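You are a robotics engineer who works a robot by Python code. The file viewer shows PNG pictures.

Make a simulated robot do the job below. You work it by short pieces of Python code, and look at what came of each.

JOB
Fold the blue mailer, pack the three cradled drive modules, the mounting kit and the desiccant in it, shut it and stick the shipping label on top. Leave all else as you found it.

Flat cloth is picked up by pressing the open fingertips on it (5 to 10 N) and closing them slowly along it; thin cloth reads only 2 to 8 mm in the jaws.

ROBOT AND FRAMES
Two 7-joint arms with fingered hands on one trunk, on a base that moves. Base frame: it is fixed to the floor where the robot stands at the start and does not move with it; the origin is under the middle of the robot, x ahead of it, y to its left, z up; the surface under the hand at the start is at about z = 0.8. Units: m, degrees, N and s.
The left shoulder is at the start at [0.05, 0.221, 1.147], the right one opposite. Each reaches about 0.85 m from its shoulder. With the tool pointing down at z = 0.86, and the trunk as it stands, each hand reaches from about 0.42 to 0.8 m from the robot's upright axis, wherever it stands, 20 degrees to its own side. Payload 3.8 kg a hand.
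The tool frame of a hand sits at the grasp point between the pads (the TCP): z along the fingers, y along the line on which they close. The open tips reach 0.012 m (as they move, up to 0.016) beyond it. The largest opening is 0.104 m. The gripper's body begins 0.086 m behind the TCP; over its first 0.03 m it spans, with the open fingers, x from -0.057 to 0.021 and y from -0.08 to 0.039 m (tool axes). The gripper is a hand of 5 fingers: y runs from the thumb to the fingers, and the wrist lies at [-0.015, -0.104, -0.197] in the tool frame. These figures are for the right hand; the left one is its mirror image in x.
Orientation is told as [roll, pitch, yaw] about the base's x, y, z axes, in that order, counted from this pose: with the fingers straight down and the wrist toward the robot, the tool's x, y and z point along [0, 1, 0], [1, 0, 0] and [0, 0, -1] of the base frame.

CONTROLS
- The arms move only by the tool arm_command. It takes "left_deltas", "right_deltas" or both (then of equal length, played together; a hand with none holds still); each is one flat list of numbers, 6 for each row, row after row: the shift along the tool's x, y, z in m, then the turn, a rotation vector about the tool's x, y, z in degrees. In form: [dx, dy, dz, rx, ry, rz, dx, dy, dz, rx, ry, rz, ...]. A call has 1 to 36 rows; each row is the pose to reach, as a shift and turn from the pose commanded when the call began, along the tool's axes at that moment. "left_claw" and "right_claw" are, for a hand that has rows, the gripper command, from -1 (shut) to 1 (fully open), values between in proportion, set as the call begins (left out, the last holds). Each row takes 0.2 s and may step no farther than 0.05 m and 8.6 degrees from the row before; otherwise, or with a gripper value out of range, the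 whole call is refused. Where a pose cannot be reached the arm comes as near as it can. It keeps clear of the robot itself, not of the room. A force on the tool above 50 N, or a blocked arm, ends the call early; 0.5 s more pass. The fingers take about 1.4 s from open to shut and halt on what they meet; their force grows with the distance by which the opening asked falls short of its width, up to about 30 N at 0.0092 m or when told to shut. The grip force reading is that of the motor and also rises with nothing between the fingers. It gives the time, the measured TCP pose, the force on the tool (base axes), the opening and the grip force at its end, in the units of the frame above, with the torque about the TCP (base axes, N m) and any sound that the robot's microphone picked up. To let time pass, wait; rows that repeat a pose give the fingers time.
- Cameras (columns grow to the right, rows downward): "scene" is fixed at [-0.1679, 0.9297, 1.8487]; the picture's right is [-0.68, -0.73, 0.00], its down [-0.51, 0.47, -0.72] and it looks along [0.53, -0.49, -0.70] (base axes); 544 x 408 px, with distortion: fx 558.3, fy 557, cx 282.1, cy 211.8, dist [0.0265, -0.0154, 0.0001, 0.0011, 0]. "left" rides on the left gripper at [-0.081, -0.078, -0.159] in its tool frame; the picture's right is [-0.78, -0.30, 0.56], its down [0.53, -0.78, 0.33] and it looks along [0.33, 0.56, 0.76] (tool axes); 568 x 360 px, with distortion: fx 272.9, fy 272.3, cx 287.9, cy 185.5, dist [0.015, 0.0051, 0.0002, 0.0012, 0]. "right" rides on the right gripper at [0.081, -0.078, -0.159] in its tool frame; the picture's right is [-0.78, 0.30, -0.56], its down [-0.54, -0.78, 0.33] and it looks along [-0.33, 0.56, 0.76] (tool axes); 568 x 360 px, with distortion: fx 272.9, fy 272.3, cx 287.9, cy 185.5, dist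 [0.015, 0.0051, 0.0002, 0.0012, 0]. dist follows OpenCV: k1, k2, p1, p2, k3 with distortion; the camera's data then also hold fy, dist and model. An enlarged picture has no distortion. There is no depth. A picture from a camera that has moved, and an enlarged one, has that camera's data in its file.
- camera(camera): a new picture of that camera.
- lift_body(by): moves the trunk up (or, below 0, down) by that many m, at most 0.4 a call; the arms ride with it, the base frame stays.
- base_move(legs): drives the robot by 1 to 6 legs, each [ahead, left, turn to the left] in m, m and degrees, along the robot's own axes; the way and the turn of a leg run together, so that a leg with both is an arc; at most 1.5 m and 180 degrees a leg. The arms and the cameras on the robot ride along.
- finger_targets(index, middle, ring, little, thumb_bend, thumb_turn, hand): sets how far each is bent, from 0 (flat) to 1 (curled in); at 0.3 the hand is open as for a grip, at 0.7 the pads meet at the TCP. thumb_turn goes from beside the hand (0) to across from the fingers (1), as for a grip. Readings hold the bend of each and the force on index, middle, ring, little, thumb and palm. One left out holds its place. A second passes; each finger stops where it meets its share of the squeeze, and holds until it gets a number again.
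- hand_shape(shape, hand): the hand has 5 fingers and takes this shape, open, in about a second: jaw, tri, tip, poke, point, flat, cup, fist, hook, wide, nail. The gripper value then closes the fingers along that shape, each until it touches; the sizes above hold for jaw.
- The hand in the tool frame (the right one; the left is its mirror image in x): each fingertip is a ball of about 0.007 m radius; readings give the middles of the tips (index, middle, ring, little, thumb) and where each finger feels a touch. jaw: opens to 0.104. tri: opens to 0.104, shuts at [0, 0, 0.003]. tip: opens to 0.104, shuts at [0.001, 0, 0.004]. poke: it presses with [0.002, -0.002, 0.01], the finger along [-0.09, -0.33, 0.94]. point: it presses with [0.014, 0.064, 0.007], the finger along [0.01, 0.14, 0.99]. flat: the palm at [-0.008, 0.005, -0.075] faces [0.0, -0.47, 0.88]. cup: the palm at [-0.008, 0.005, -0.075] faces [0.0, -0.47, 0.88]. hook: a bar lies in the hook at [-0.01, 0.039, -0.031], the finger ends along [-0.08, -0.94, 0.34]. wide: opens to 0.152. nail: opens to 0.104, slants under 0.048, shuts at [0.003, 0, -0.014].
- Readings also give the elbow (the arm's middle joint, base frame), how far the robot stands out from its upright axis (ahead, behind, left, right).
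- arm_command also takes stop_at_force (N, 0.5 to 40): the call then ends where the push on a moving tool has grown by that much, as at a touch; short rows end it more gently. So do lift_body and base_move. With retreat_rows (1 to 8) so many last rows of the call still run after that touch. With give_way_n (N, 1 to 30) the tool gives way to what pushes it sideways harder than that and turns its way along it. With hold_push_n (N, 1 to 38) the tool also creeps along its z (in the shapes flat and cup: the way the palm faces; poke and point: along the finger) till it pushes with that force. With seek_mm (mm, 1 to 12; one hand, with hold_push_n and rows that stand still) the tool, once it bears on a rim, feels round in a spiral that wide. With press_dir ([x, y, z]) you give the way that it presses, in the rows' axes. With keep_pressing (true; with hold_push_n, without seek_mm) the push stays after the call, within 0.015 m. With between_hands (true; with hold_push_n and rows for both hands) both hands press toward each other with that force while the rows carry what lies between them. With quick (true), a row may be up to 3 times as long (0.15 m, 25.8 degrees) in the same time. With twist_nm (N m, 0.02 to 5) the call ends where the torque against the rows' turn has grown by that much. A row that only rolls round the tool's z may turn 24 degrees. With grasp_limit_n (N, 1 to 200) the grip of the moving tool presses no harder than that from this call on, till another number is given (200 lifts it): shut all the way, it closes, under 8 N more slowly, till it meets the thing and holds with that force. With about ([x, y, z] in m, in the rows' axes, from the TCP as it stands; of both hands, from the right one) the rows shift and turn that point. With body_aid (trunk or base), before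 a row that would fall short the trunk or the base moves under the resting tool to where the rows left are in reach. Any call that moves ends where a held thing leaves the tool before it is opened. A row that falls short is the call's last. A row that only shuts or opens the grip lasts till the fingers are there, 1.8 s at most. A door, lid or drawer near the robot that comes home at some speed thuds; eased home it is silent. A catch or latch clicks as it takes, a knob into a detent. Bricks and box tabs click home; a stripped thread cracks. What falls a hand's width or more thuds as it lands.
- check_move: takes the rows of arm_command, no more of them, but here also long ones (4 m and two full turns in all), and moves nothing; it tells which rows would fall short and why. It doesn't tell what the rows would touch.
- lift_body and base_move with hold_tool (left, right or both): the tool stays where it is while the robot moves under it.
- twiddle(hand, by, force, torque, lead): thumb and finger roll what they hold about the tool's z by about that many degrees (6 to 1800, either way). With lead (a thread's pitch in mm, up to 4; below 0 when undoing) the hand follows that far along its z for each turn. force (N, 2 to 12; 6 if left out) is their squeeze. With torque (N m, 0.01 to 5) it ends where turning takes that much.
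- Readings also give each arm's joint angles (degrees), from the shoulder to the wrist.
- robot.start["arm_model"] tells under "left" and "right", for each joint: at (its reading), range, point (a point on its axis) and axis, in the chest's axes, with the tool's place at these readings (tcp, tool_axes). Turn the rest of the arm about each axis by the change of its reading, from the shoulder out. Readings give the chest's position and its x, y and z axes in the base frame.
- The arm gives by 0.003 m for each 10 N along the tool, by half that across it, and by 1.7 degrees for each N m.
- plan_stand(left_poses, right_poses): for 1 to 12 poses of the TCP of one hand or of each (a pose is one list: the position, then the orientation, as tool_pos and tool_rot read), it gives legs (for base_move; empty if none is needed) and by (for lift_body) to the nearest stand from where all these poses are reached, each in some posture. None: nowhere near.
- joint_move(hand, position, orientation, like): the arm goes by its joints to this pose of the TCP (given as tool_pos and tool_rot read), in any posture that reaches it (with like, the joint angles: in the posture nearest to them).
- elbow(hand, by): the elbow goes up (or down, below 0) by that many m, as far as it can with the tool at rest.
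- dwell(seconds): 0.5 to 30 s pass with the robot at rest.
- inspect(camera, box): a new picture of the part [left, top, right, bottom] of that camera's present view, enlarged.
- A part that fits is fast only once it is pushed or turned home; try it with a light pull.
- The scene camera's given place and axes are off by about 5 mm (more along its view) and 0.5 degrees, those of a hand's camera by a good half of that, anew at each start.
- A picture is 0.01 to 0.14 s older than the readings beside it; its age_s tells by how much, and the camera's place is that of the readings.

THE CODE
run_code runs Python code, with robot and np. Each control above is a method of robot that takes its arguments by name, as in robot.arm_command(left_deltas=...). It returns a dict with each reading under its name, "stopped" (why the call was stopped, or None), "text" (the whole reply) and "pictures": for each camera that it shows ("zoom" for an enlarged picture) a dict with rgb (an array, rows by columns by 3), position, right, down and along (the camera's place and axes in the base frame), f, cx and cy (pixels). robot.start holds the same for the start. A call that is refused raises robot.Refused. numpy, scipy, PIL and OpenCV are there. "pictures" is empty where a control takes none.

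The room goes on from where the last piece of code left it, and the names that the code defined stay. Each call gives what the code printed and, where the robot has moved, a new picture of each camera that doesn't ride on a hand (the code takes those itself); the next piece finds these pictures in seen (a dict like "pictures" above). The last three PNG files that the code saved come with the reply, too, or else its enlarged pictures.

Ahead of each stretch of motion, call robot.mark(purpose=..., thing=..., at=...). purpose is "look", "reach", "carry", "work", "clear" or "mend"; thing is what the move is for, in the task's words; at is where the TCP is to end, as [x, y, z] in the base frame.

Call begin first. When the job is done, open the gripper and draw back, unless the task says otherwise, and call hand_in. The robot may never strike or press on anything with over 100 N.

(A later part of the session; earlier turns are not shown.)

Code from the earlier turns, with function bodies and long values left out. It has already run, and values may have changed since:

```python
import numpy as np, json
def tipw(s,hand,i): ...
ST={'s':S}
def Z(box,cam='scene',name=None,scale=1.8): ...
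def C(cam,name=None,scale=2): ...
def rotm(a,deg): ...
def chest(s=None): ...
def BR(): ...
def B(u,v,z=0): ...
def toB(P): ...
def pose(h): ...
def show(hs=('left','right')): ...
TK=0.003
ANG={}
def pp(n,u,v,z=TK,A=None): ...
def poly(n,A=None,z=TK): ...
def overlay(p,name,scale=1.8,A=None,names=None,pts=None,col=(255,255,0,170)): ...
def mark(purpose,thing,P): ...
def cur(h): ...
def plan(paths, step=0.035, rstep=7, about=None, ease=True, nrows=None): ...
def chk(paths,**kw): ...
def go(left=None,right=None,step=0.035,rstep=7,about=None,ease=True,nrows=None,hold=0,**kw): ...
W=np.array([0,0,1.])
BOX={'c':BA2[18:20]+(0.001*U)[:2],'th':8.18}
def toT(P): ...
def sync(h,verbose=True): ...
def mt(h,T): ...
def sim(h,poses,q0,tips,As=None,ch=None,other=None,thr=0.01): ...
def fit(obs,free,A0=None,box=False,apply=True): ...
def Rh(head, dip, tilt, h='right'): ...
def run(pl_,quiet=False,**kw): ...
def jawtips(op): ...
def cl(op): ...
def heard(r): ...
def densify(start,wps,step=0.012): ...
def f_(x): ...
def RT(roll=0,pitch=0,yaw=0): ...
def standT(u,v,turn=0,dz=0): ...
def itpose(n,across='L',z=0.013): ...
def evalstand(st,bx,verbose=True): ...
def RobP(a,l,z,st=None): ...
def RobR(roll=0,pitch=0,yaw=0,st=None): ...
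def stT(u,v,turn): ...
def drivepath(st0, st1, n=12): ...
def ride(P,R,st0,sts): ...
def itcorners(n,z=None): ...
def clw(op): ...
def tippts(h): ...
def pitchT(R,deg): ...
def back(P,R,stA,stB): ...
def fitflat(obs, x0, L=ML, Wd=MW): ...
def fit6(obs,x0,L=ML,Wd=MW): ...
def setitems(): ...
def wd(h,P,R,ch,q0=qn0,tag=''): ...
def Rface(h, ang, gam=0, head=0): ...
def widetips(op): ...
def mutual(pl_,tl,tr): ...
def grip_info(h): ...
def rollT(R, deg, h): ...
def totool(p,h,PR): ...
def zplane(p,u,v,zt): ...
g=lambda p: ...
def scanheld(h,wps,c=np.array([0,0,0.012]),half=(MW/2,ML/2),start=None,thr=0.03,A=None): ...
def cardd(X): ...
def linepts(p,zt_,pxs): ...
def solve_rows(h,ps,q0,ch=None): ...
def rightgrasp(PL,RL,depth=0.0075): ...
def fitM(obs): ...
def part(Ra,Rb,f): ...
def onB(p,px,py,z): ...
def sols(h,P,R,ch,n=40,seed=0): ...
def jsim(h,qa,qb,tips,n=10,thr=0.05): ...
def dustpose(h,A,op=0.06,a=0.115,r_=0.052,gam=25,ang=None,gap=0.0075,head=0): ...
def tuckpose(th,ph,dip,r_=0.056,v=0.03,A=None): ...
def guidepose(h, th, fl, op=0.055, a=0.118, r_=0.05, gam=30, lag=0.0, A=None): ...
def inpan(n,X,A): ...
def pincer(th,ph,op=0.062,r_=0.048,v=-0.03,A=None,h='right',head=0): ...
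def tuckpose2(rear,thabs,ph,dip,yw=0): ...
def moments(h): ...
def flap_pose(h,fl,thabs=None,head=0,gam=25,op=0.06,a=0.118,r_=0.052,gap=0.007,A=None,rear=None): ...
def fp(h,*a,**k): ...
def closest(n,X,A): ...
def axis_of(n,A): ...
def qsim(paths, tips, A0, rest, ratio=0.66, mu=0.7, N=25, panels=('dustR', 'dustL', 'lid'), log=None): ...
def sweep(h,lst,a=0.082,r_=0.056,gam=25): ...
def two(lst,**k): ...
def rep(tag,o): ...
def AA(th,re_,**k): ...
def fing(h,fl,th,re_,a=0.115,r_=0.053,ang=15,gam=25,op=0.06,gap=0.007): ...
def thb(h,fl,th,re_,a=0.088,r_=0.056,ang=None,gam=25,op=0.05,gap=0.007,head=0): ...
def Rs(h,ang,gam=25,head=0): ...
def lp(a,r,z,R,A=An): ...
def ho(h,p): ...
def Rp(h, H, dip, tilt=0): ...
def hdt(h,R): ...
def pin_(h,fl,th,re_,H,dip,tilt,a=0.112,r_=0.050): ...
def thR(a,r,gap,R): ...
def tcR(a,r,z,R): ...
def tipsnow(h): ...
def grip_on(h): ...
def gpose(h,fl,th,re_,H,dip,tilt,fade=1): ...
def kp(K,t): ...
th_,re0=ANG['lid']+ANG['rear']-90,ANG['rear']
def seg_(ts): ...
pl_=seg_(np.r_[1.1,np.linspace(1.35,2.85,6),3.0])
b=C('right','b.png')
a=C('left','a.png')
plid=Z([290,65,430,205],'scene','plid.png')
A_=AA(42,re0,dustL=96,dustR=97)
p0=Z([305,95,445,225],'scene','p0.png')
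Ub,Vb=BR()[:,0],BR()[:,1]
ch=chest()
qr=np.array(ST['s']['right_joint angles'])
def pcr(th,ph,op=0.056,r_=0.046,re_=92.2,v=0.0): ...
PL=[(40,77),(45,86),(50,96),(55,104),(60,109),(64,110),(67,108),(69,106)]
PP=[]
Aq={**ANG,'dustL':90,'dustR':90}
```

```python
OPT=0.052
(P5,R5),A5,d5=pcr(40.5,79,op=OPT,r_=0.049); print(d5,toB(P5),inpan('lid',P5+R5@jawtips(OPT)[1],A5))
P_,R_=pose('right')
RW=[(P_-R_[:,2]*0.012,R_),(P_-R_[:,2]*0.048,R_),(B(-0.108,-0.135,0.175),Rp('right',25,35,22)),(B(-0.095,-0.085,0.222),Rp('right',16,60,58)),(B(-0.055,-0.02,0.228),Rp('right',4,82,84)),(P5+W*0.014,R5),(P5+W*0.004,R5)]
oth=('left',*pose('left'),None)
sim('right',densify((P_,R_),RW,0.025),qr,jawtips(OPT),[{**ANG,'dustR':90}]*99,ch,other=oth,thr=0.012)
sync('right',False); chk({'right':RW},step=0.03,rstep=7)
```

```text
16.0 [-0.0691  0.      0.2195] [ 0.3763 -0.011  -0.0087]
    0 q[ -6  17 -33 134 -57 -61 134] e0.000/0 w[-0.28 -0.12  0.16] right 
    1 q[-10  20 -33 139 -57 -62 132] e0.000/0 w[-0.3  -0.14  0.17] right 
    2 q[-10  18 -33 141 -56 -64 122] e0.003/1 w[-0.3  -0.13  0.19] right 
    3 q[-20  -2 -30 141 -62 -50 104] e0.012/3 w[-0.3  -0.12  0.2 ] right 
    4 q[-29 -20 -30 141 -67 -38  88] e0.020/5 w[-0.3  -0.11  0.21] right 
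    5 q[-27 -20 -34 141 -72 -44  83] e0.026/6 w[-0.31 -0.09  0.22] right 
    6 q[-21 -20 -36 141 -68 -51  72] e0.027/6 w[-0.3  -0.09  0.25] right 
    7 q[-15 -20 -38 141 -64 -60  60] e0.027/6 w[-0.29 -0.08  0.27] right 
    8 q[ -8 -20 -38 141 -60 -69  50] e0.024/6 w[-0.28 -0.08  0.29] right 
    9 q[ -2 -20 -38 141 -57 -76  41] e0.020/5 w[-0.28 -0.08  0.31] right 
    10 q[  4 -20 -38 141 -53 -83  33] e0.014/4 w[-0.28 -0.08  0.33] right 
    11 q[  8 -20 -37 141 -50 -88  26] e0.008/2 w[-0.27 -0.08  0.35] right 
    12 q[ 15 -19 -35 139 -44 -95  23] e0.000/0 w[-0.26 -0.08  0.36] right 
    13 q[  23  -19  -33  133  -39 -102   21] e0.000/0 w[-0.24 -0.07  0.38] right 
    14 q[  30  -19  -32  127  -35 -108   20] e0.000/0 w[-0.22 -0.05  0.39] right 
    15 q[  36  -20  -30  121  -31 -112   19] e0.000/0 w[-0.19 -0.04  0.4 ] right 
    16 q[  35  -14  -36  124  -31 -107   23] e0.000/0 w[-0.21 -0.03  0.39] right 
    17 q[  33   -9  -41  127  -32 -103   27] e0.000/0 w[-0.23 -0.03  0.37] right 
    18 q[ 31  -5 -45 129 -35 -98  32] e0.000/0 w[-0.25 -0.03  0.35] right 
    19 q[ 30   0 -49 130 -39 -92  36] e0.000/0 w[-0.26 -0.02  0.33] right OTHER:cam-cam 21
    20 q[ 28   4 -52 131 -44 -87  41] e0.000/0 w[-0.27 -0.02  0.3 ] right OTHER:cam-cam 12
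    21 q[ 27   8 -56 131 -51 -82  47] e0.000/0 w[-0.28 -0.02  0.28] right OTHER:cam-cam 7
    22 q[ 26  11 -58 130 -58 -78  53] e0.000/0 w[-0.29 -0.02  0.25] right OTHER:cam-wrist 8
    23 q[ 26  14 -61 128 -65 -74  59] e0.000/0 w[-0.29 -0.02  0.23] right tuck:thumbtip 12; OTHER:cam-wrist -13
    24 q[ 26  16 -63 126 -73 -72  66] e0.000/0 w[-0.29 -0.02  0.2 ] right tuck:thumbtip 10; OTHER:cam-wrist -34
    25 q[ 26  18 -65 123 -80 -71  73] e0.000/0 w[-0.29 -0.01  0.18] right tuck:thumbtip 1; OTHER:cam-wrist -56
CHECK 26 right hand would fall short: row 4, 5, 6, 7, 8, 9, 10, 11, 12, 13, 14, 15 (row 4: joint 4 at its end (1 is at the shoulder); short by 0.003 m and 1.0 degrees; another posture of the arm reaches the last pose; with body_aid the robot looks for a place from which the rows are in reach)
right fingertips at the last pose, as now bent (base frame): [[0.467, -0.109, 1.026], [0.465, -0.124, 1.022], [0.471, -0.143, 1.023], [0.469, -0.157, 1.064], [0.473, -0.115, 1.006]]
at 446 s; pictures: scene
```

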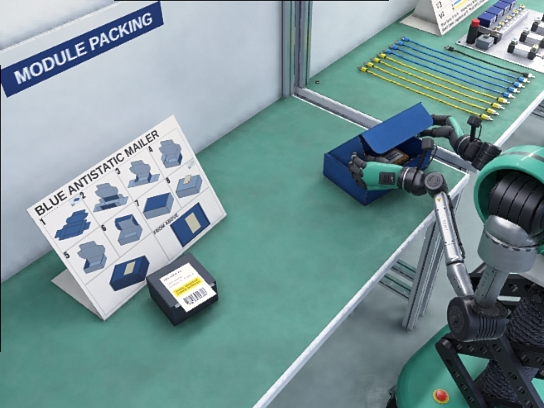

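```python
def pcr(th,ph,op=0.052,r_=0.049,re_=92.2,v=0.0,roll=0,A0=None):
    A={**(A0 or ANG),'rear':re_,'lid':th+90-re_,'tuck':ph,'dustL':90,'dustR':90}; X=pp('tuck',0.3231+r_,v,-0.007,A); T=jawtips(op)
    def RR(d): return Rh(0,d,0)@rotm([0,1,0],roll)
    ds=np.arange(105,30,-0.5)
    for d in ds:
        if min(-inpan('lid',X+RR(d)@(t-T[4]),A)[2] for t in T[:4])>0.007: break
    return (X-RR(d)@T[4],RR(d)),A,d
for roll in (0,15,30):
    L_=[pcr(*x,roll=roll) for x in [(40.5,79),(50,96),(60,109),(67,108)]]; print(roll,[x[2] for x in L_],np.round(BR().T@L_[0][0][1][:,2],2),[np.round(inpan('lid',L_[0][0][0]+L_[0][0][1]@t,L_[0][1])*1000) for t in jawtips(0.052)[:4]])
    sim('right',[x[0] for x in L_],[30,10,-30,115,0,-90,20],jawtips(0.052),[x[1] for x in L_],ch)
```

```text
0 [np.float64(82.5), np.float64(67.5), np.float64(58.5), np.float64(51.5)] [ 0.13 -0.   -0.99] [array([304.,   6.,  -7.]), array([303., -11.,  -7.]), array([306., -27., -10.]), array([319., -42., -18.])]
    0 q[  44   -7  -37  114  -13 -112   34] e0.000/0 w[-0.17 -0.01  0.38] right lid:indextip 0; tuck:thumbtip 0
    1 q[ 35   3 -48 123 -24 -99  43] e0.000/0 w[-0.22 -0.01  0.31] right lid:indextip 0; tuck:thumbtip 0
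    2 q[ 30  10 -55 123 -33 -89  51] e0.000/0 w[-0.25 -0.01  0.25] right lid:indextip 0; tuck:thumbtip -0
    3 q[ 27  14 -59 123 -43 -83  58] e0.000/0 w[-0.26 -0.01  0.21] right front:thumbtip 8; lid:indextip 0; tuck:thumbtip -0
15 [np.float64(80.5), np.float64(65.5), np.float64(56.5), np.float64(49.5)] [ 0.16  0.26 -0.95] [array([307.,   6.,  -9.]), array([303., -10.,  -7.]), array([302., -27.,  -8.]), array([312., -46., -13.])]
    0 q[  37   -4  -31  122   -4 -102   39] e0.000/0 w[-0.17 -0.07  0.36] right lid:middletip 0; tuck:thumbtip 0
    1 q[ 26   8 -41 130 -15 -84  46] e0.000/0 w[-0.22 -0.07  0.29] right lid:middletip 0; tuck:thumbtip 0
    2 q[ 20  15 -46 130 -26 -70  54] e0.000/0 w[-0.24 -0.07  0.23] right lid:middletip 0; tuck:thumbtip -0
    3 q[ 15  19 -49 129 -38 -62  62] e0.000/0 w[-0.26 -0.07  0.19] right front:thumbtip 8; lid:middletip 0; tuck:thumbtip -0
30 [np.float64(76.5), np.float64(62.5), np.float64(53.0), np.float64(46.0)] [ 0.2   0.5  -0.84] [array([313.,   5., -12.]), array([304.,  -9.,  -8.]), array([300., -25.,  -7.]), array([305., -46.,  -9.])]
    0 q[ 27  -1 -25 128   5 -88  40] e0.000/0 w[-0.18 -0.11  0.33] right lid:ringtip 0; tuck:thumbtip 0
    1 q[ 14   9 -31 133  -4 -65  43] e0.000/0 w[-0.22 -0.11  0.26] right lid:ringtip 0; tuck:thumbtip 0
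    2 q[  6  14 -33 132 -15 -46  47] e0.000/0 w[-0.24 -0.11  0.21] right lid:ringtip 0; tuck:thumbtip -0
    3 q[ -1  15 -33 129 -26 -33  52] e0.000/0 w[-0.25 -0.11  0.17] right front:thumbtip 8; lid:ringtip 0; tuck:thumbtip -0
at 446 s; pictures: none, as the robot has not moved
```

```python
OPT=0.055; TT=jawtips(OPT)
(P5,R5),A5,d5=pcr(40.5,78,op=OPT,roll=15); print(d5,toB(P5),hdt('right',R5))
def tB(x,R): return (B(*x)-R@TT[4],R)
P_,R_=pose('right')
RW=[(P_-R_[:,2]*0.012,R_),tB((-0.073,-0.108,0.126),Rp('right',38,19,5)),tB((-0.080,-0.135,0.145),Rp('right',52,28,5)),tB((-0.078,-0.137,0.2),Rp('right',66,42,5)),tB((-0.074,-0.105,0.224),Rp('right',68,54,12)),(P5+W*0.022-Vb*0.03,Rp('right',60,68,28)),(P5+W*0.012,R5),(P5+W*0.002,R5)]
sim('right',densify((P_,R_),RW,0.02),qr,TT,[{**ANG,'dustR':90}]*99,ch,other=oth,thr=0.012)
sync('right',False); chk({'right':RW},step=0.03,rstep=7)
```

```text
84.0 [-0.038  -0.0017  0.1961] [68.7 73.9 22.1]
    0 q[ -6  21 -30 135 -49 -57 131] e0.000/0 w[-0.27 -0.14  0.16] right 
    1 q[ -7  27 -26 138 -40 -54 128] e0.000/0 w[-0.27 -0.17  0.17] right 
    2 q[ -6  35 -22 141 -27 -53 123] e0.000/0 w[-0.27 -0.2   0.19] right dustR:thumbtip 12
    3 q[ -7  33 -14 141 -12 -49 109] e0.007/1 w[-0.25 -0.22  0.2 ] right 
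    4 q[ -6  30  -7 141   7 -51  91] e0.010/1 w[-0.24 -0.25  0.22] right 
    5 q[  0  27  -4 141  18 -60  79] e0.011/2 w[-0.22 -0.26  0.25] right 
    6 q[  7  26  -3 141  25 -70  72] e0.007/1 w[-0.21 -0.26  0.29] right 
    7 q[ 14  27  -3 141  29 -78  69] e0.001/0 w[-0.21 -0.26  0.32] right 
    8 q[ 22  30  -8 140  30 -83  70] e0.000/0 w[-0.2  -0.24  0.34] right 
    9 q[ 30  32 -14 138  31 -87  70] e0.000/0 w[-0.19 -0.23  0.36] right 
    10 q[ 38  32 -22 135  31 -91  70] e0.000/0 w[-0.19 -0.2   0.37] right 
    11 q[ 44  32 -29 133  29 -92  71] e0.000/0 w[-0.18 -0.17  0.37] right 
    12 q[ 49  31 -35 131  27 -94  71] e0.000/0 w[-0.18 -0.15  0.38] right 
    13 q[ 54  29 -41 128  26 -96  72] e0.000/0 w[-0.18 -0.12  0.38] right 
    14 q[ 59  26 -46 125  26 -97  72] e0.000/0 w[-0.17 -0.1   0.38] right 
    15 q[ 63  24 -50 120  29 -98  71] e0.000/0 w[-0.16 -0.07  0.38] right lid:middletip 8; tuck:thumbtip 10
    16 q[ 64  24 -53 119  30 -97  73] e0.000/0 w[-0.16 -0.07  0.37] right lid:middletip 1; tuck:thumbtip -0
CHECK 15 every row is in reach
right fingertips at the last pose, as now bent (base frame): [[0.504, -0.115, 1.006], [0.5, -0.13, 1.002], [0.503, -0.146, 0.991], [0.539, -0.166, 1.003], [0.488, -0.117, 0.991]]
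at 446 s; pictures: scene
```

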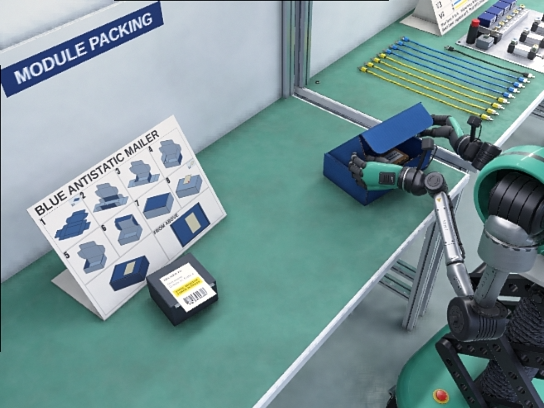

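```python
sync('right',False); mark('reach','lid and tuck flap',P5)
pl_=plan({'right':RW[:-1]},0.028,6.5); pl_['right']=[cur('right')]*2+pl_['right']
r=run(pl_,right_claw=cl(OPT))
show(); b=C('right','b.png'); a=C('left','a.png'); plid=Z([305,95,445,225],'scene','plid.png')
overlay(plid,'plid.png',1.8,names=['lid','dustL','sideL','front','tuck']); overlay(b,'b.png',2,names=['lid','tuck','front','spR']);
```

```text
| right joints allow a turn about the tool's z of: [100.0, -230.0]
left tcpB [-0.03    0.1125  0.1306] rpyB [-74.3  -4.9  70.7] F [-1.3  2.3  1.5] open 0.0026 ff [2.7, 4.6, 0.0, 0.0, 5.0, 0.0] q [ -1.  14. -30. 128. -55. -60. 133.]
    idx [-0.0212  0.1232  0.1364] mid [-0.026   0.1218  0.1189] thumb [-0.0282  0.1076  0.1305]
right tcpB [-0.0389  0.0002  0.207 ] rpyB [14.8 -5.9  0.2] F [-0.3 -0.   0. ] open 0.0569 ff [0.0, 0.1, 0.0, 0.0, 0.1, 0.0] q [ 68.  25. -54. 119.  33. -97.  74.]
    idx [-0.0035  0.0068  0.2071] mid [-0.003  -0.0094  0.2043] thumb [-0.0744  0.0007  0.2013]
at 451 s; pictures: scene, a.png, plid.png, b.png
```

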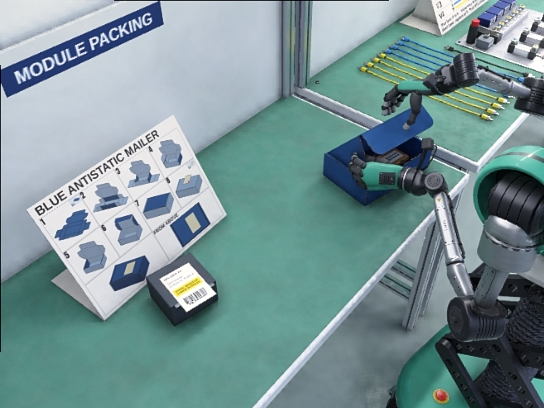

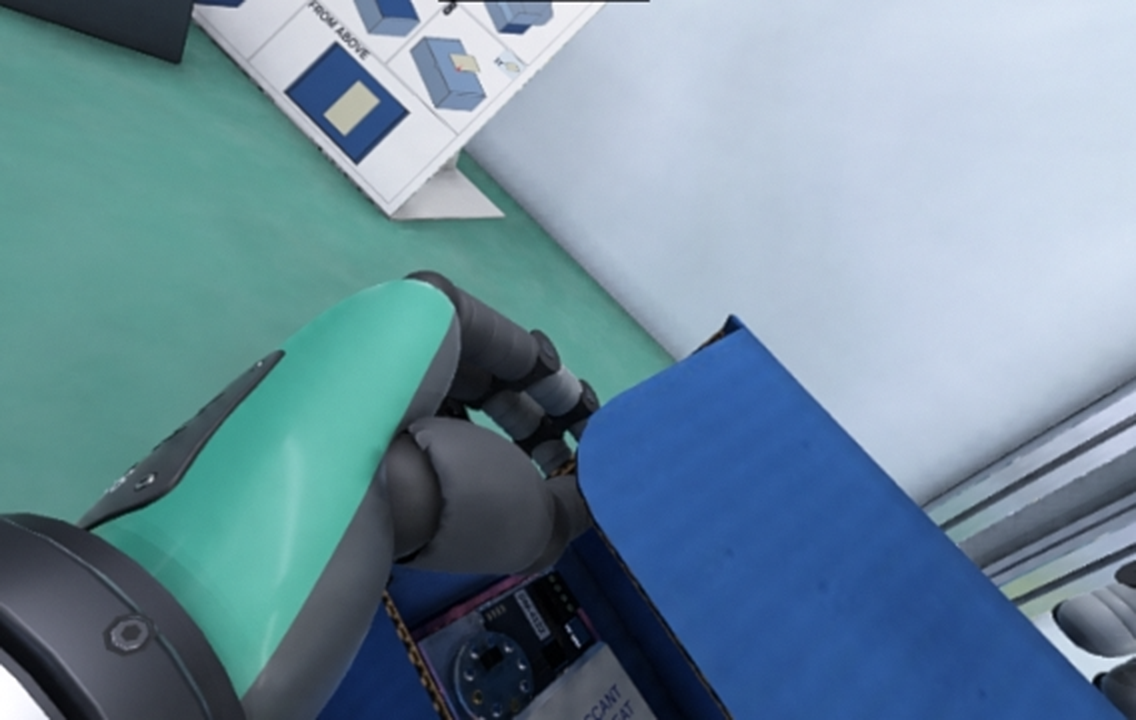

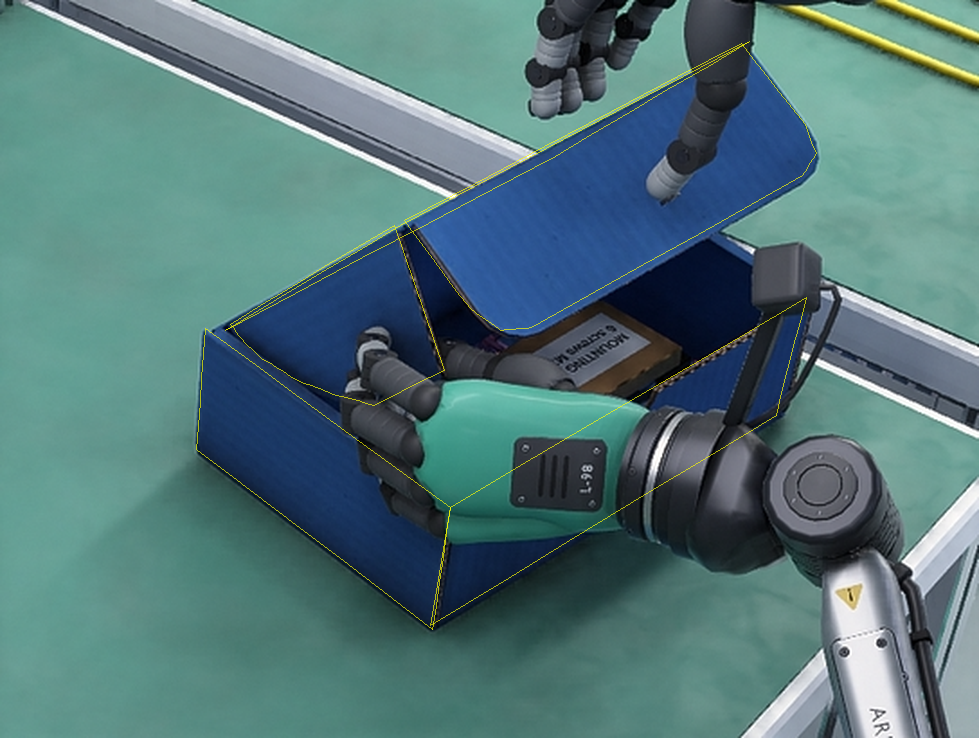

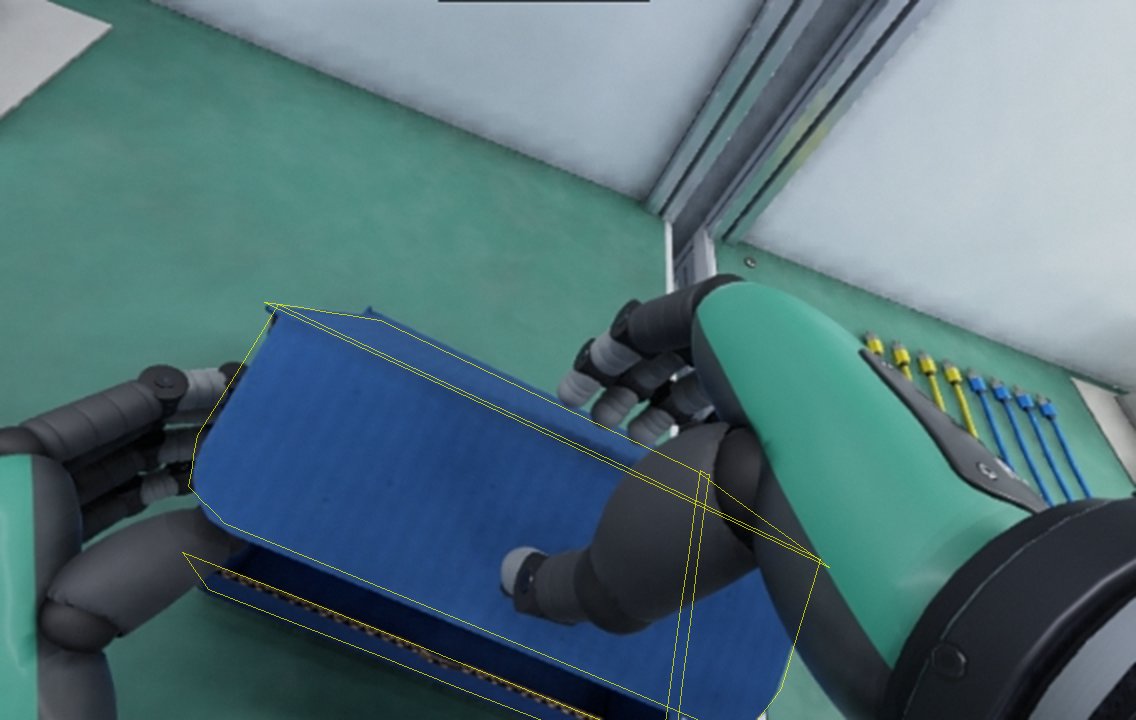

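```python
OPT=0.057; TT=jawtips(OPT)
(P6,R6),A6,d6=pcr(42,80,op=OPT,roll=15); print(d6,toB(P6))
sync('right',False); mark('reach','lid and tuck flap',P6)
go(right=[(P6,R6)],step=0.007); show('right')
TLo=mt('left',jawtips(0.045))
def tBl(x,R): return (B(*x)-R@TLo[4],R)
P_,R_=pose('left')
LW=[(P_-R_[:,2]*0.012,R_),tBl((-0.072,0.108,0.128),Rp('left',30,17,5)),tBl((-0.083,0.14,0.135),Rp('left',44,22,8)),tBl((-0.08,0.2,0.145),Rp('left',50,28,15))]
ql=np.array(ST['s']['left_joint angles']); ch=chest()
sim('left',densify((P_,R_),LW,0.02),ql,jawtips(0.045),[A6]*99,ch,other=('right',*pose('right'),None),thr=0.01)
sync('left',False); chk({'left':LW},step=0.025,rstep=6);
```

```text
84.0 [-0.0392 -0.0017  0.1905]
  | right joints allow a turn about the tool's z of: [90.0, -230.0]
right tcpB [-0.0379 -0.0004  0.1912] rpyB [15.  -6.1  0.2] F [0.6 0.8 2. ] open 0.0569 ff [0.0, 1.0, 0.8, 0.0, 0.7, 0.0] q [ 66.  26. -56. 120.  31. -95.  74.]
    idx [-0.0024  0.0062  0.1914] mid [-0.002  -0.01    0.1886] thumb [-0.0733  0.0001  0.1854]
    0 q[ -5  19 -27 133 -50 -57 132] e0.000/0 w[-0.27  0.1   0.16] left 
    1 q[ -8  27 -22 137 -41 -52 131] e0.000/0 w[-0.28  0.13  0.17] left dustL:thumbtip 7
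    2 q[-11  34 -17 139 -31 -47 129] e0.000/0 w[-0.28  0.16  0.17] left dustL:thumbtip 9
    3 q[-12  42 -12 139 -22 -42 128] e0.000/0 w[-0.28  0.19  0.18] left 
    4 q[-15  50  -6 139 -13 -37 127] e0.000/0 w[-0.28  0.22  0.19] left 
    5 q[-18  57   1 138  -7 -31 125] e0.000/0 w[-0.27  0.25  0.2 ] left 
    6 q[-24  62   9 136  -1 -25 124] e0.000/0 w[-0.26  0.28  0.2 ] left 
    7 q[-29  66  16 134   4 -20 121] e0.000/0 w[-0.26  0.31  0.21] left 
CHECK 9 every row is in reach
left fingertips at the last pose, as now bent (base frame): [[0.515, 0.103, 0.962], [0.511, 0.111, 0.945], [0.505, 0.12, 0.933], [0.501, 0.139, 0.927], [0.5, 0.099, 0.953]]
at 453 s; pictures: scene
```

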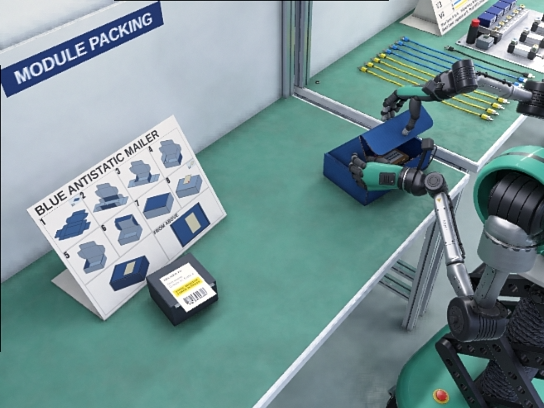

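```python
LW[-1]=tBl((-0.085,0.225,0.15),Rp('left',36,32,30))
sync('left',False); chk({'left':LW},step=0.025,rstep=6); mark('clear','left dust flap',LW[-1][0])
pl_=plan({'left':LW},0.027,6.5); pl_['left']=[cur('left')]*2+pl_['left']
r=run(pl_,left_claw=cl(0.045))
show(); b=C('right','b.png'); a=C('left','a.png'); plid=Z([305,95,445,225],'scene','plid.png')
overlay(plid,'plid.png',1.8,A=A6,names=['lid','dustL','sideL','front','tuck']); overlay(a,'a.png',2,A=A6,names=['lid','tuck','front','spL','dustL']);
```

```text
CHECK 10 every row is in reach
left fingertips at the last pose, as now bent (base frame): [[0.508, 0.129, 0.975], [0.504, 0.139, 0.96], [0.498, 0.15, 0.948], [0.492, 0.169, 0.946], [0.494, 0.125, 0.963]]
  | left joints allow a turn about the tool's z of: [320.0, -120.0]
left tcpB [-0.0673  0.2465  0.1676] rpyB [-54.4 -25.1  37.1] F [0.8 0.2 0.2] open 0.0445 ff [0.0, 0.0, 0.0, 0.0, 0.0, 0.0] q [-36.  62.  22. 139. -12. -28. 121.]
    idx [-0.0421  0.2567  0.1828] mid [-0.0435  0.268   0.1701] thumb [-0.0872  0.2284  0.153 ]
right tcpB [-0.0392 -0.0029  0.1898] rpyB [15.3 -6.4  0. ] F [-0.3 -0.7  1.5] open 0.0549 ff [0.0, 0.3, 0.2, 0.1, 0.2, 0.0] q [ 66.  27. -56. 120.  31. -94.  75.]
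    idx [-0.0037  0.0036  0.1903] mid [-0.0046 -0.0129  0.1884] thumb [-0.0752 -0.0033  0.1834]
at 456 s; pictures: scene, b.png, plid.png, a.png
```

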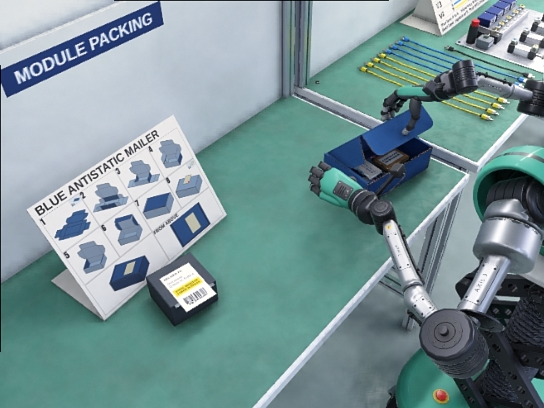

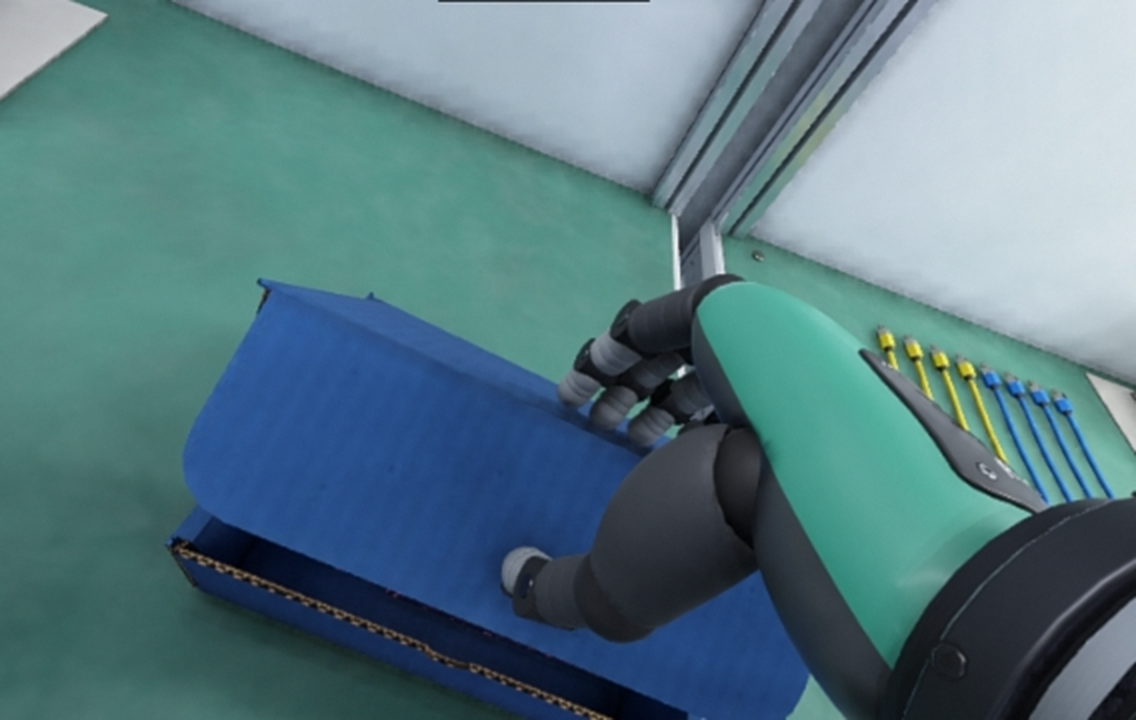

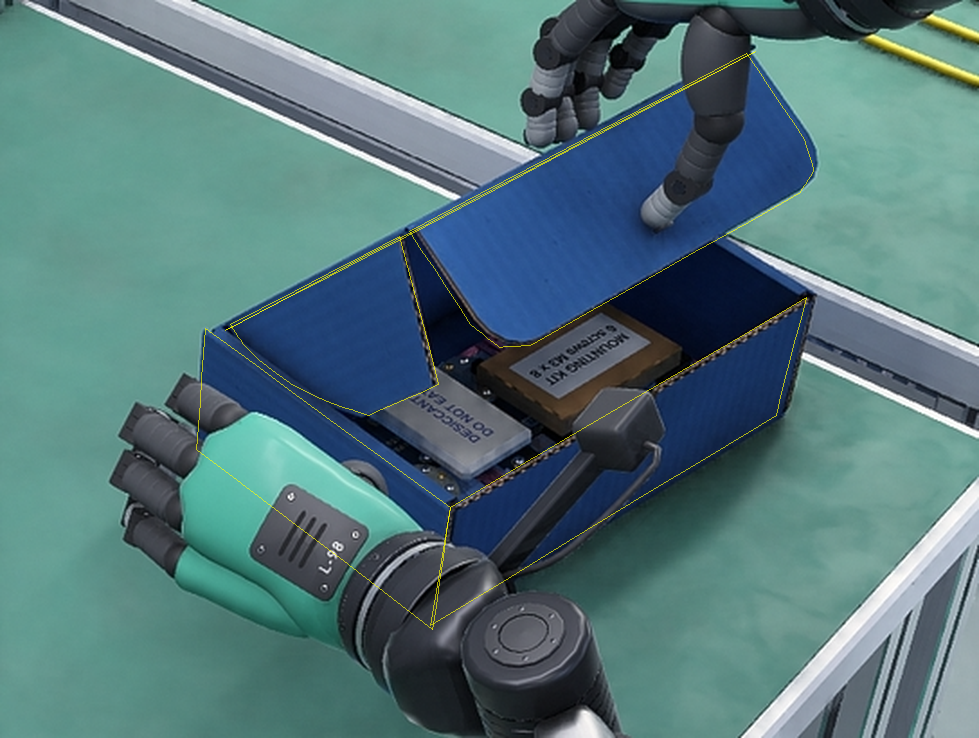

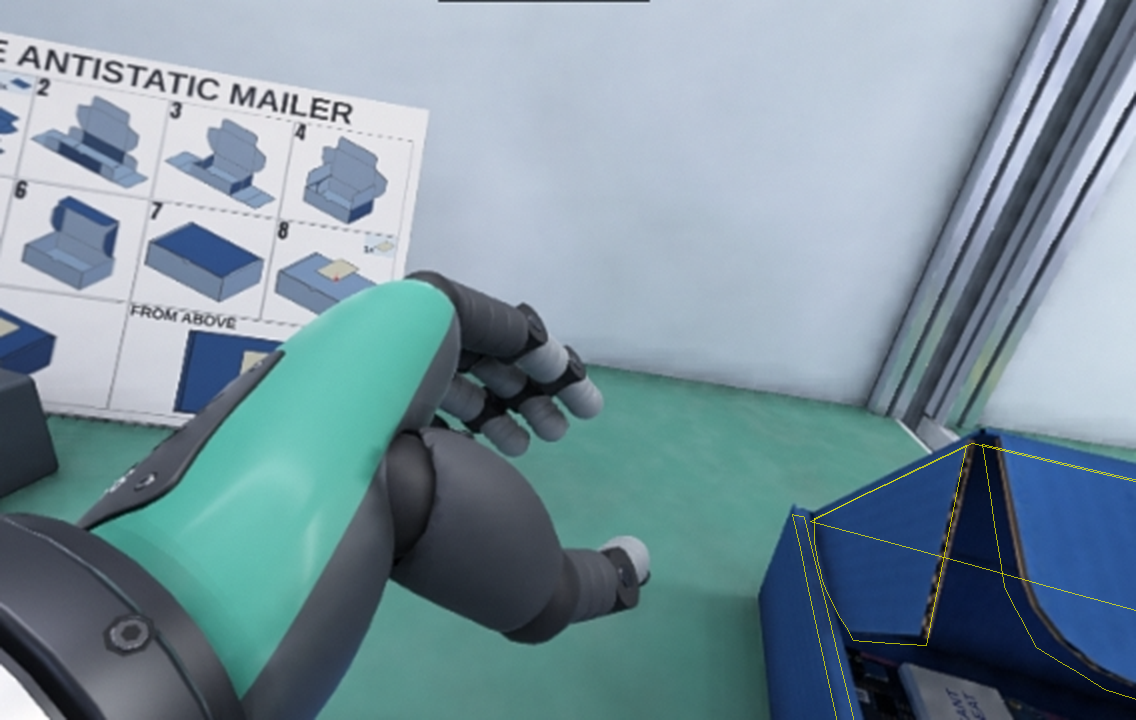

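```python
OPT=0.055; TT=jawtips(OPT)
L_=[pcr(*x,op=OPT,roll=15,r_=0.048) for x in [(46,88),(50,97),(54,105),(58,111)]]; print([x[2] for x in L_],[toB(x[0][0]) for x in L_])
sync('right',False); ck=chk({'right':[x[0] for x in L_]},step=0.008,rstep=3)
if 'every row' in ck['text']:
    mark('work','lid and tuck flap',L_[-1][0][0]); r=go(right=[x[0] for x in L_],step=0.008,rstep=3)
    show(); b=C('right','b.png'); a=C('left','a.png'); plid=Z([305,105,445,225],'scene','plid.png'); A_=L_[-1][1]
    overlay(plid,'plid.png',1.8,A=A_,names=['lid','dustL','sideL','front','tuck']); overlay(b,'b.png',2,A=A_,names=['lid','tuck','front']);
```

```text
[np.float64(76.5), np.float64(71.5), np.float64(67.5), np.float64(64.5)] [array([-0.0443, -0.0017,  0.1785]), array([-0.0462, -0.0017,  0.1644]), array([-0.0463, -0.0017,  0.1515]), array([-0.0461, -0.0017,  0.1399])]
CHECK 9 every row is in reach
right fingertips at the last pose, as now bent (base frame): [[0.53, -0.115, 0.953], [0.529, -0.131, 0.949], [0.529, -0.149, 0.948], [0.526, -0.166, 0.956], [0.465, -0.116, 0.923]]
  | right joints allow a turn about the tool's z of: [40.0, -80.0]
left tcpB [-0.0676  0.2462  0.1677] rpyB [-54.5 -25.2  37. ] F [-0.2 -0.2 -0.6] open 0.0445 ff [0.0, 0.0, 0.0, 0.0, 0.1, 0.0] q [-36.  62.  22. 139. -12. -28. 121.]
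    idx [-0.0424  0.2564  0.1829] mid [-0.0437  0.2676  0.1703] thumb [-0.0875  0.2281  0.153 ]
right tcpB [-0.0485 -0.0023  0.1408] rpyB [ 14.8 -25.4   0.1] F [-2.2 -0.5  2.7] open 0.0564 ff [0.0, 0.5, 0.1, 0.0, 2.6, 0.0] q [ 58.  33. -70. 128.   0. -84.  83.]
    idx [-0.0151  0.0043  0.1527] mid [-0.0147 -0.0119  0.1491] thumb [-0.0802 -0.0013  0.1231]
at 459 s; pictures: scene, a.png, plid.png, b.png
```

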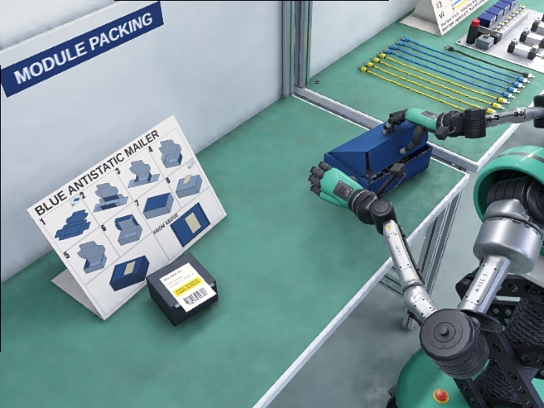

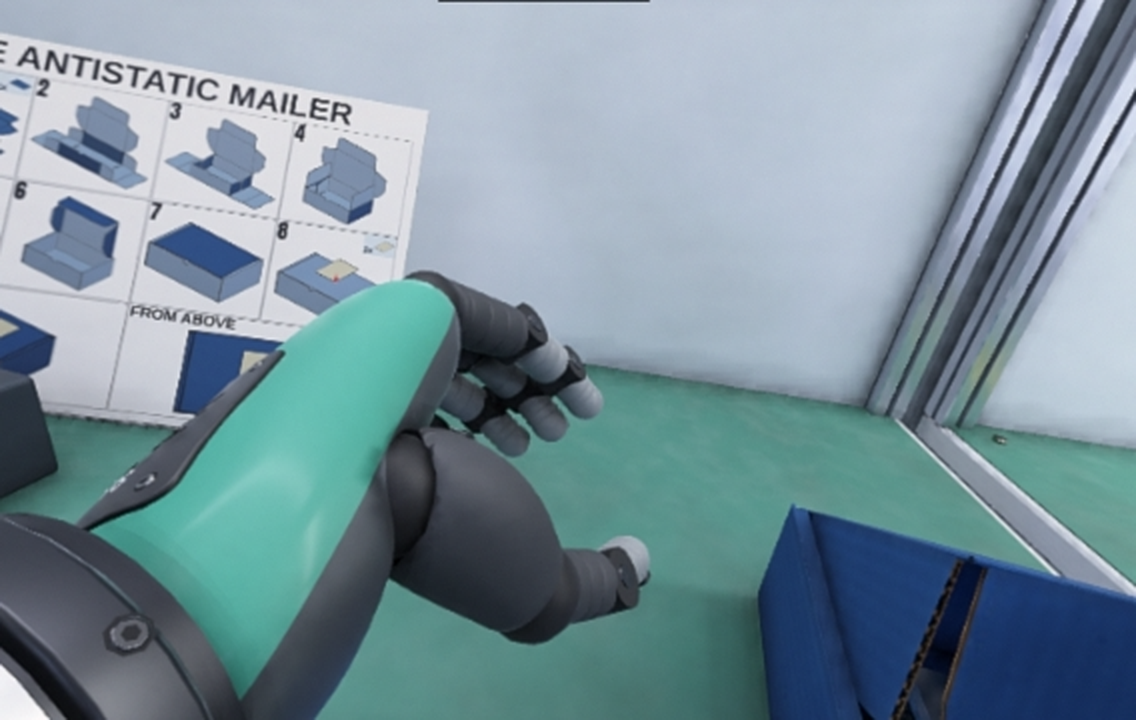

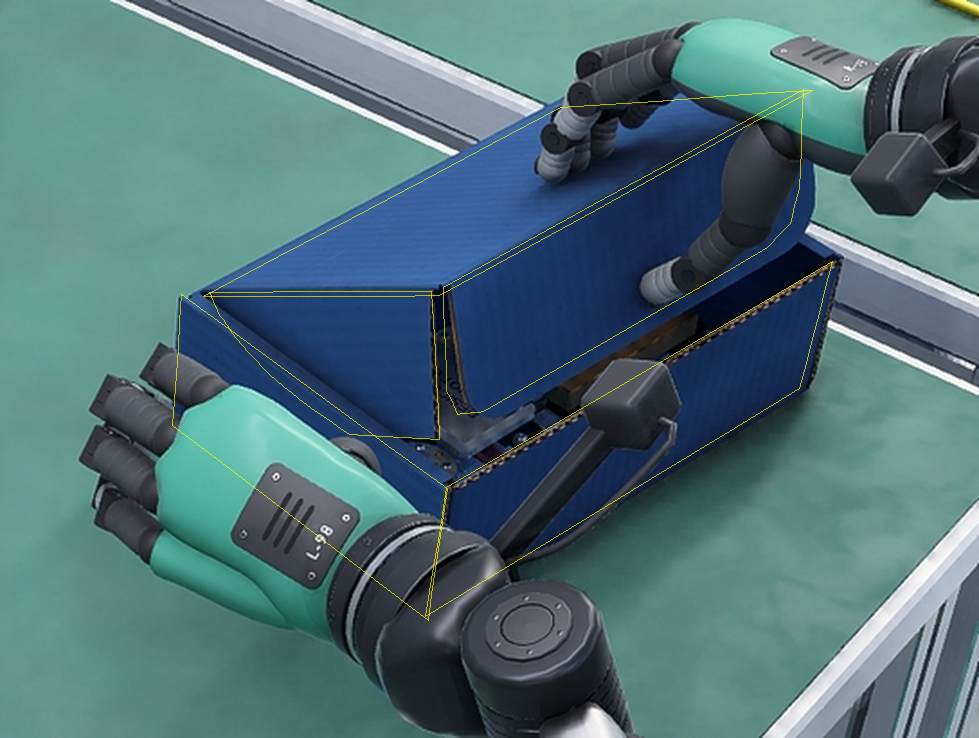

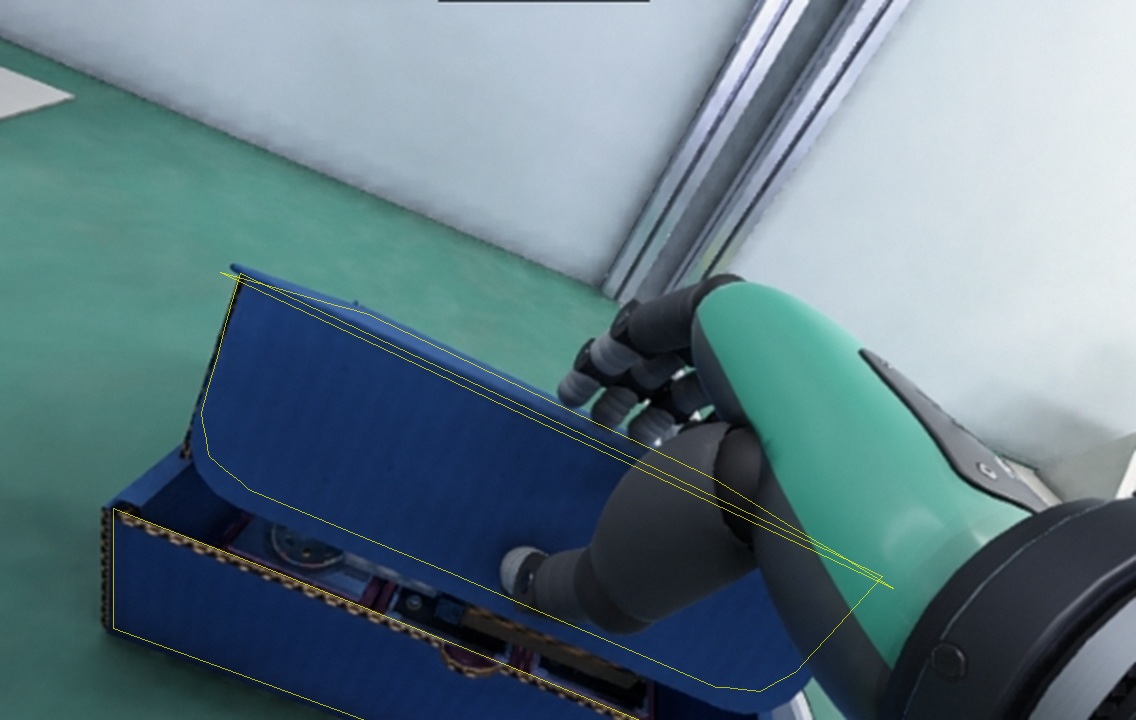

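```python
ANG.update(A_)
fit([(plid,1.8,[('lid',324.5,118,441,287,0),('lid',160.3,118,203,292,0),('dustL',292.5,185,437,438,1.5),('tuck',388.3,106.6,476,409,0),('tuck',388.3,-106.6,807,228,0),('front',-160.5,-124.7,836,259,1.5),('front',-160.5,124.7,452,487,1.5),('sideL',84.5,205.2,181,297,0),('sideL',-84.5,127.3,428,619,0)]),
     (b,2,[('lid',324.5,118,232,266,0),('tuck',388.3,106.6,205,478,0),('tuck',388.3,-106.6,778,706,0),('front',-160.5,124.7,114,511,1.5)])],['lid','rear','tuck','front'],box=True)
Ub,Vb=BR()[:,0],BR()[:,1]
print('tip',toB(pp('tuck',0.39435,0,0)),'front inner',toB(pp('front',-0.1605,0,TK)))
for th in (60,62,64,66): print(th,toB(pp('tuck',0.39435,0,0,AA(th,ANG['rear']))))
print('thumb',inpan('tuck',tipw(ST['s'],'right',4),ANG),'mid',inpan('lid',tipw(ST['s'],'right',1),ANG), ST['s']['right_touch'])
overlay(plid,'plid.png',1.8,names=['lid','front','tuck']); overlay(b,'b.png',2,names=['lid','tuck','front']);
```

```text
{'lid': np.float64(56.3), 'rear': np.float64(91.6), 'tuck': np.float64(106.1), 'front': np.float64(89.3)} box (array([ 0.0005, -0.0025]), np.float64(-4.33)) res mm [ 0.1 -0.3 -0.7 -1.4  1.6 -0.6 -0.1  3.1 -0.5 -2.   0.3 -0.   0.8 -0.2 -0.3 -0.5  0.   0.7 -0.5 -0.8 -0.9 -2.2 -1.8  1.4  1.8  1.3]
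tip [-0.0777 -0.      0.0966] front inner [-0.083   0.      0.0785]
60 [-0.0782 -0.      0.0909]
62 [-0.0786  0.      0.0853]
64 [-0.0787 -0.      0.0797]
66 [-0.0787 -0.      0.0741]
thumb [ 0.3698  0.0016 -0.0103] mid [ 0.2798 -0.0092 -0.0073] [None, [-0.0128, 0.0302, 0.008], None, None, [-0.0012, -0.0309, 0.0075]]
at 459 s; pictures: plid.png, b.png
```

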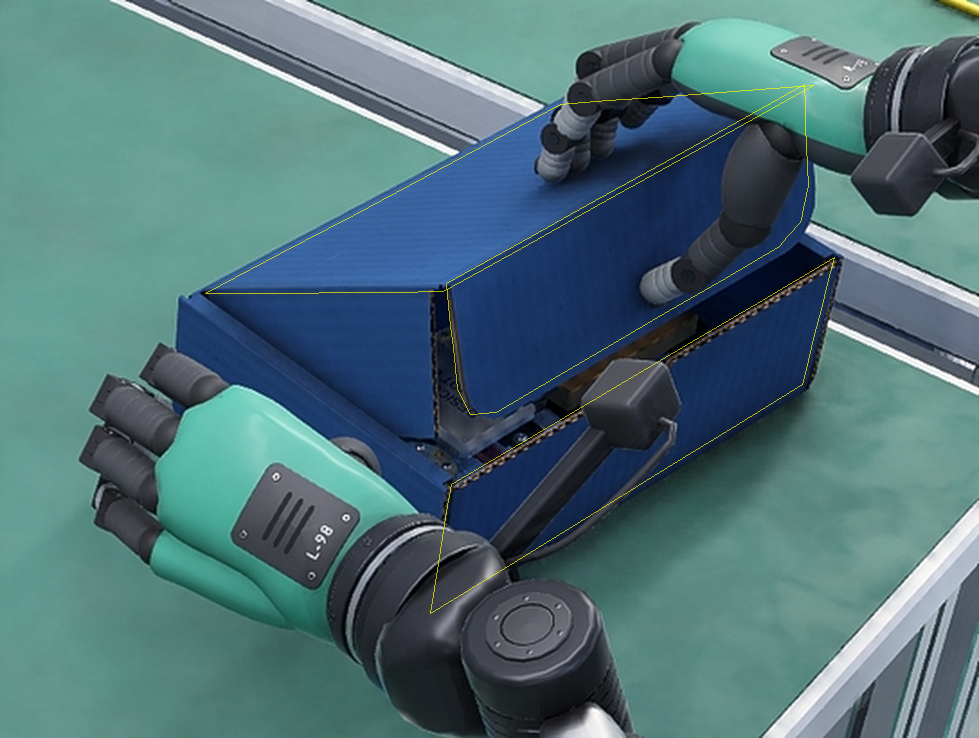

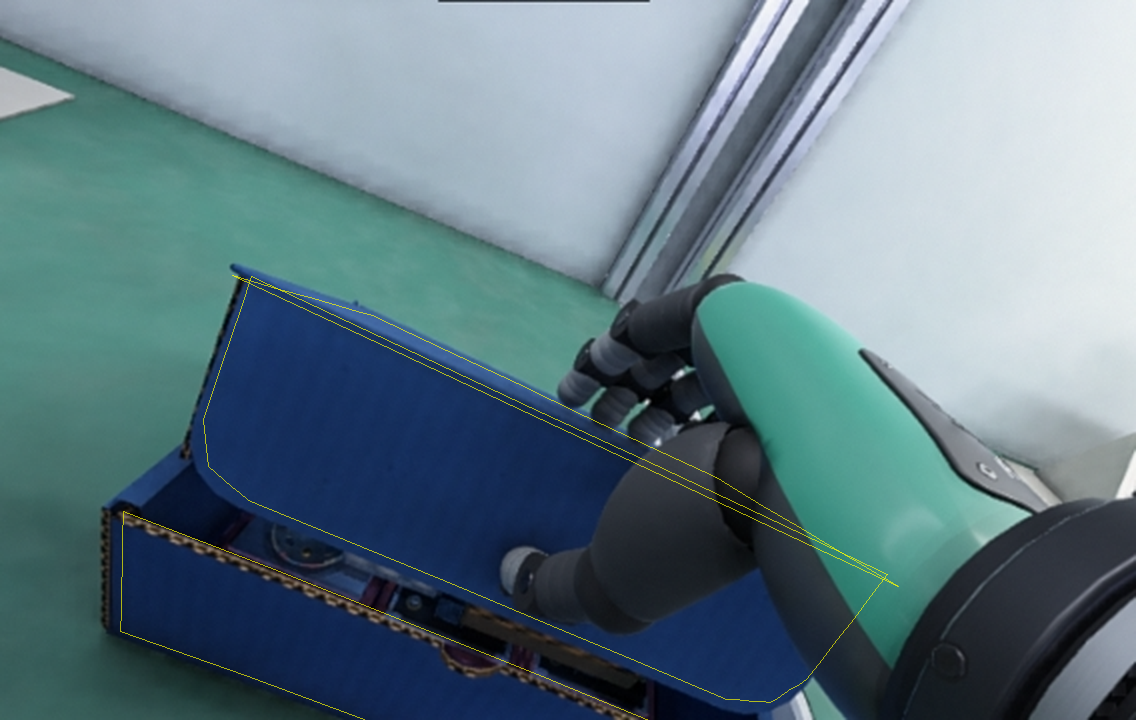

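```python
L_=[pcr(*x,op=OPT,roll=15,r_=0.048,re_=92.2) for x in [(59.5,114),(62,115),(65,114),(68,112)]]; print([x[2] for x in L_],[toB(x[0][0]) for x in L_],[toB(x[0][0]+x[0][1]@TT[4]) for x in L_])
L_=[((x[0][0]+Vb*0.0025,x[0][1]),x[1],x[2]) for x in L_]
sync('right',False); print(toB(cur('right')[0]))
mark('work','tuck flap',L_[-1][0][0]); r=go(right=[x[0] for x in L_],step=0.005,rstep=3,stop_at_force=6)
show('right'); b=C('right','b.png'); plid=Z([305,105,445,225],'scene','plid.png')
```

```text
[np.float64(63.5), np.float64(61.5), np.float64(58.0), np.float64(54.5)] [array([-0.045 , -0.0017,  0.1355]), array([-0.0464, -0.0017,  0.1295]), array([-0.05  , -0.0017,  0.1232]), array([-0.054 , -0.0017,  0.1168])] [array([-0.0737,  0.    ,  0.1142]), array([-0.0743, -0.    ,  0.1072]), array([-0.0764,  0.    ,  0.0992]), array([-0.079 , -0.    ,  0.0912])]
[-0.0467  0.0007  0.1397]
  | right joints allow a turn about the tool's z of: [80.0, -110.0]
right tcpB [-0.0552  0.0015  0.1166] rpyB [ 15.  -35.5  -0.2] F [-1.1  0.6  2.2] open 0.0553 ff [0.1, 0.6, 0.2, 0.0, 2.6, 0.0] q [ 53.  35. -78. 128. -19. -80.  89.]
    idx [-0.0244  0.008   0.1342] mid [-0.0234 -0.0082  0.1307] thumb [-0.0819  0.0024  0.0934]
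at 461 s; pictures: scene, b.png, plid.png
```

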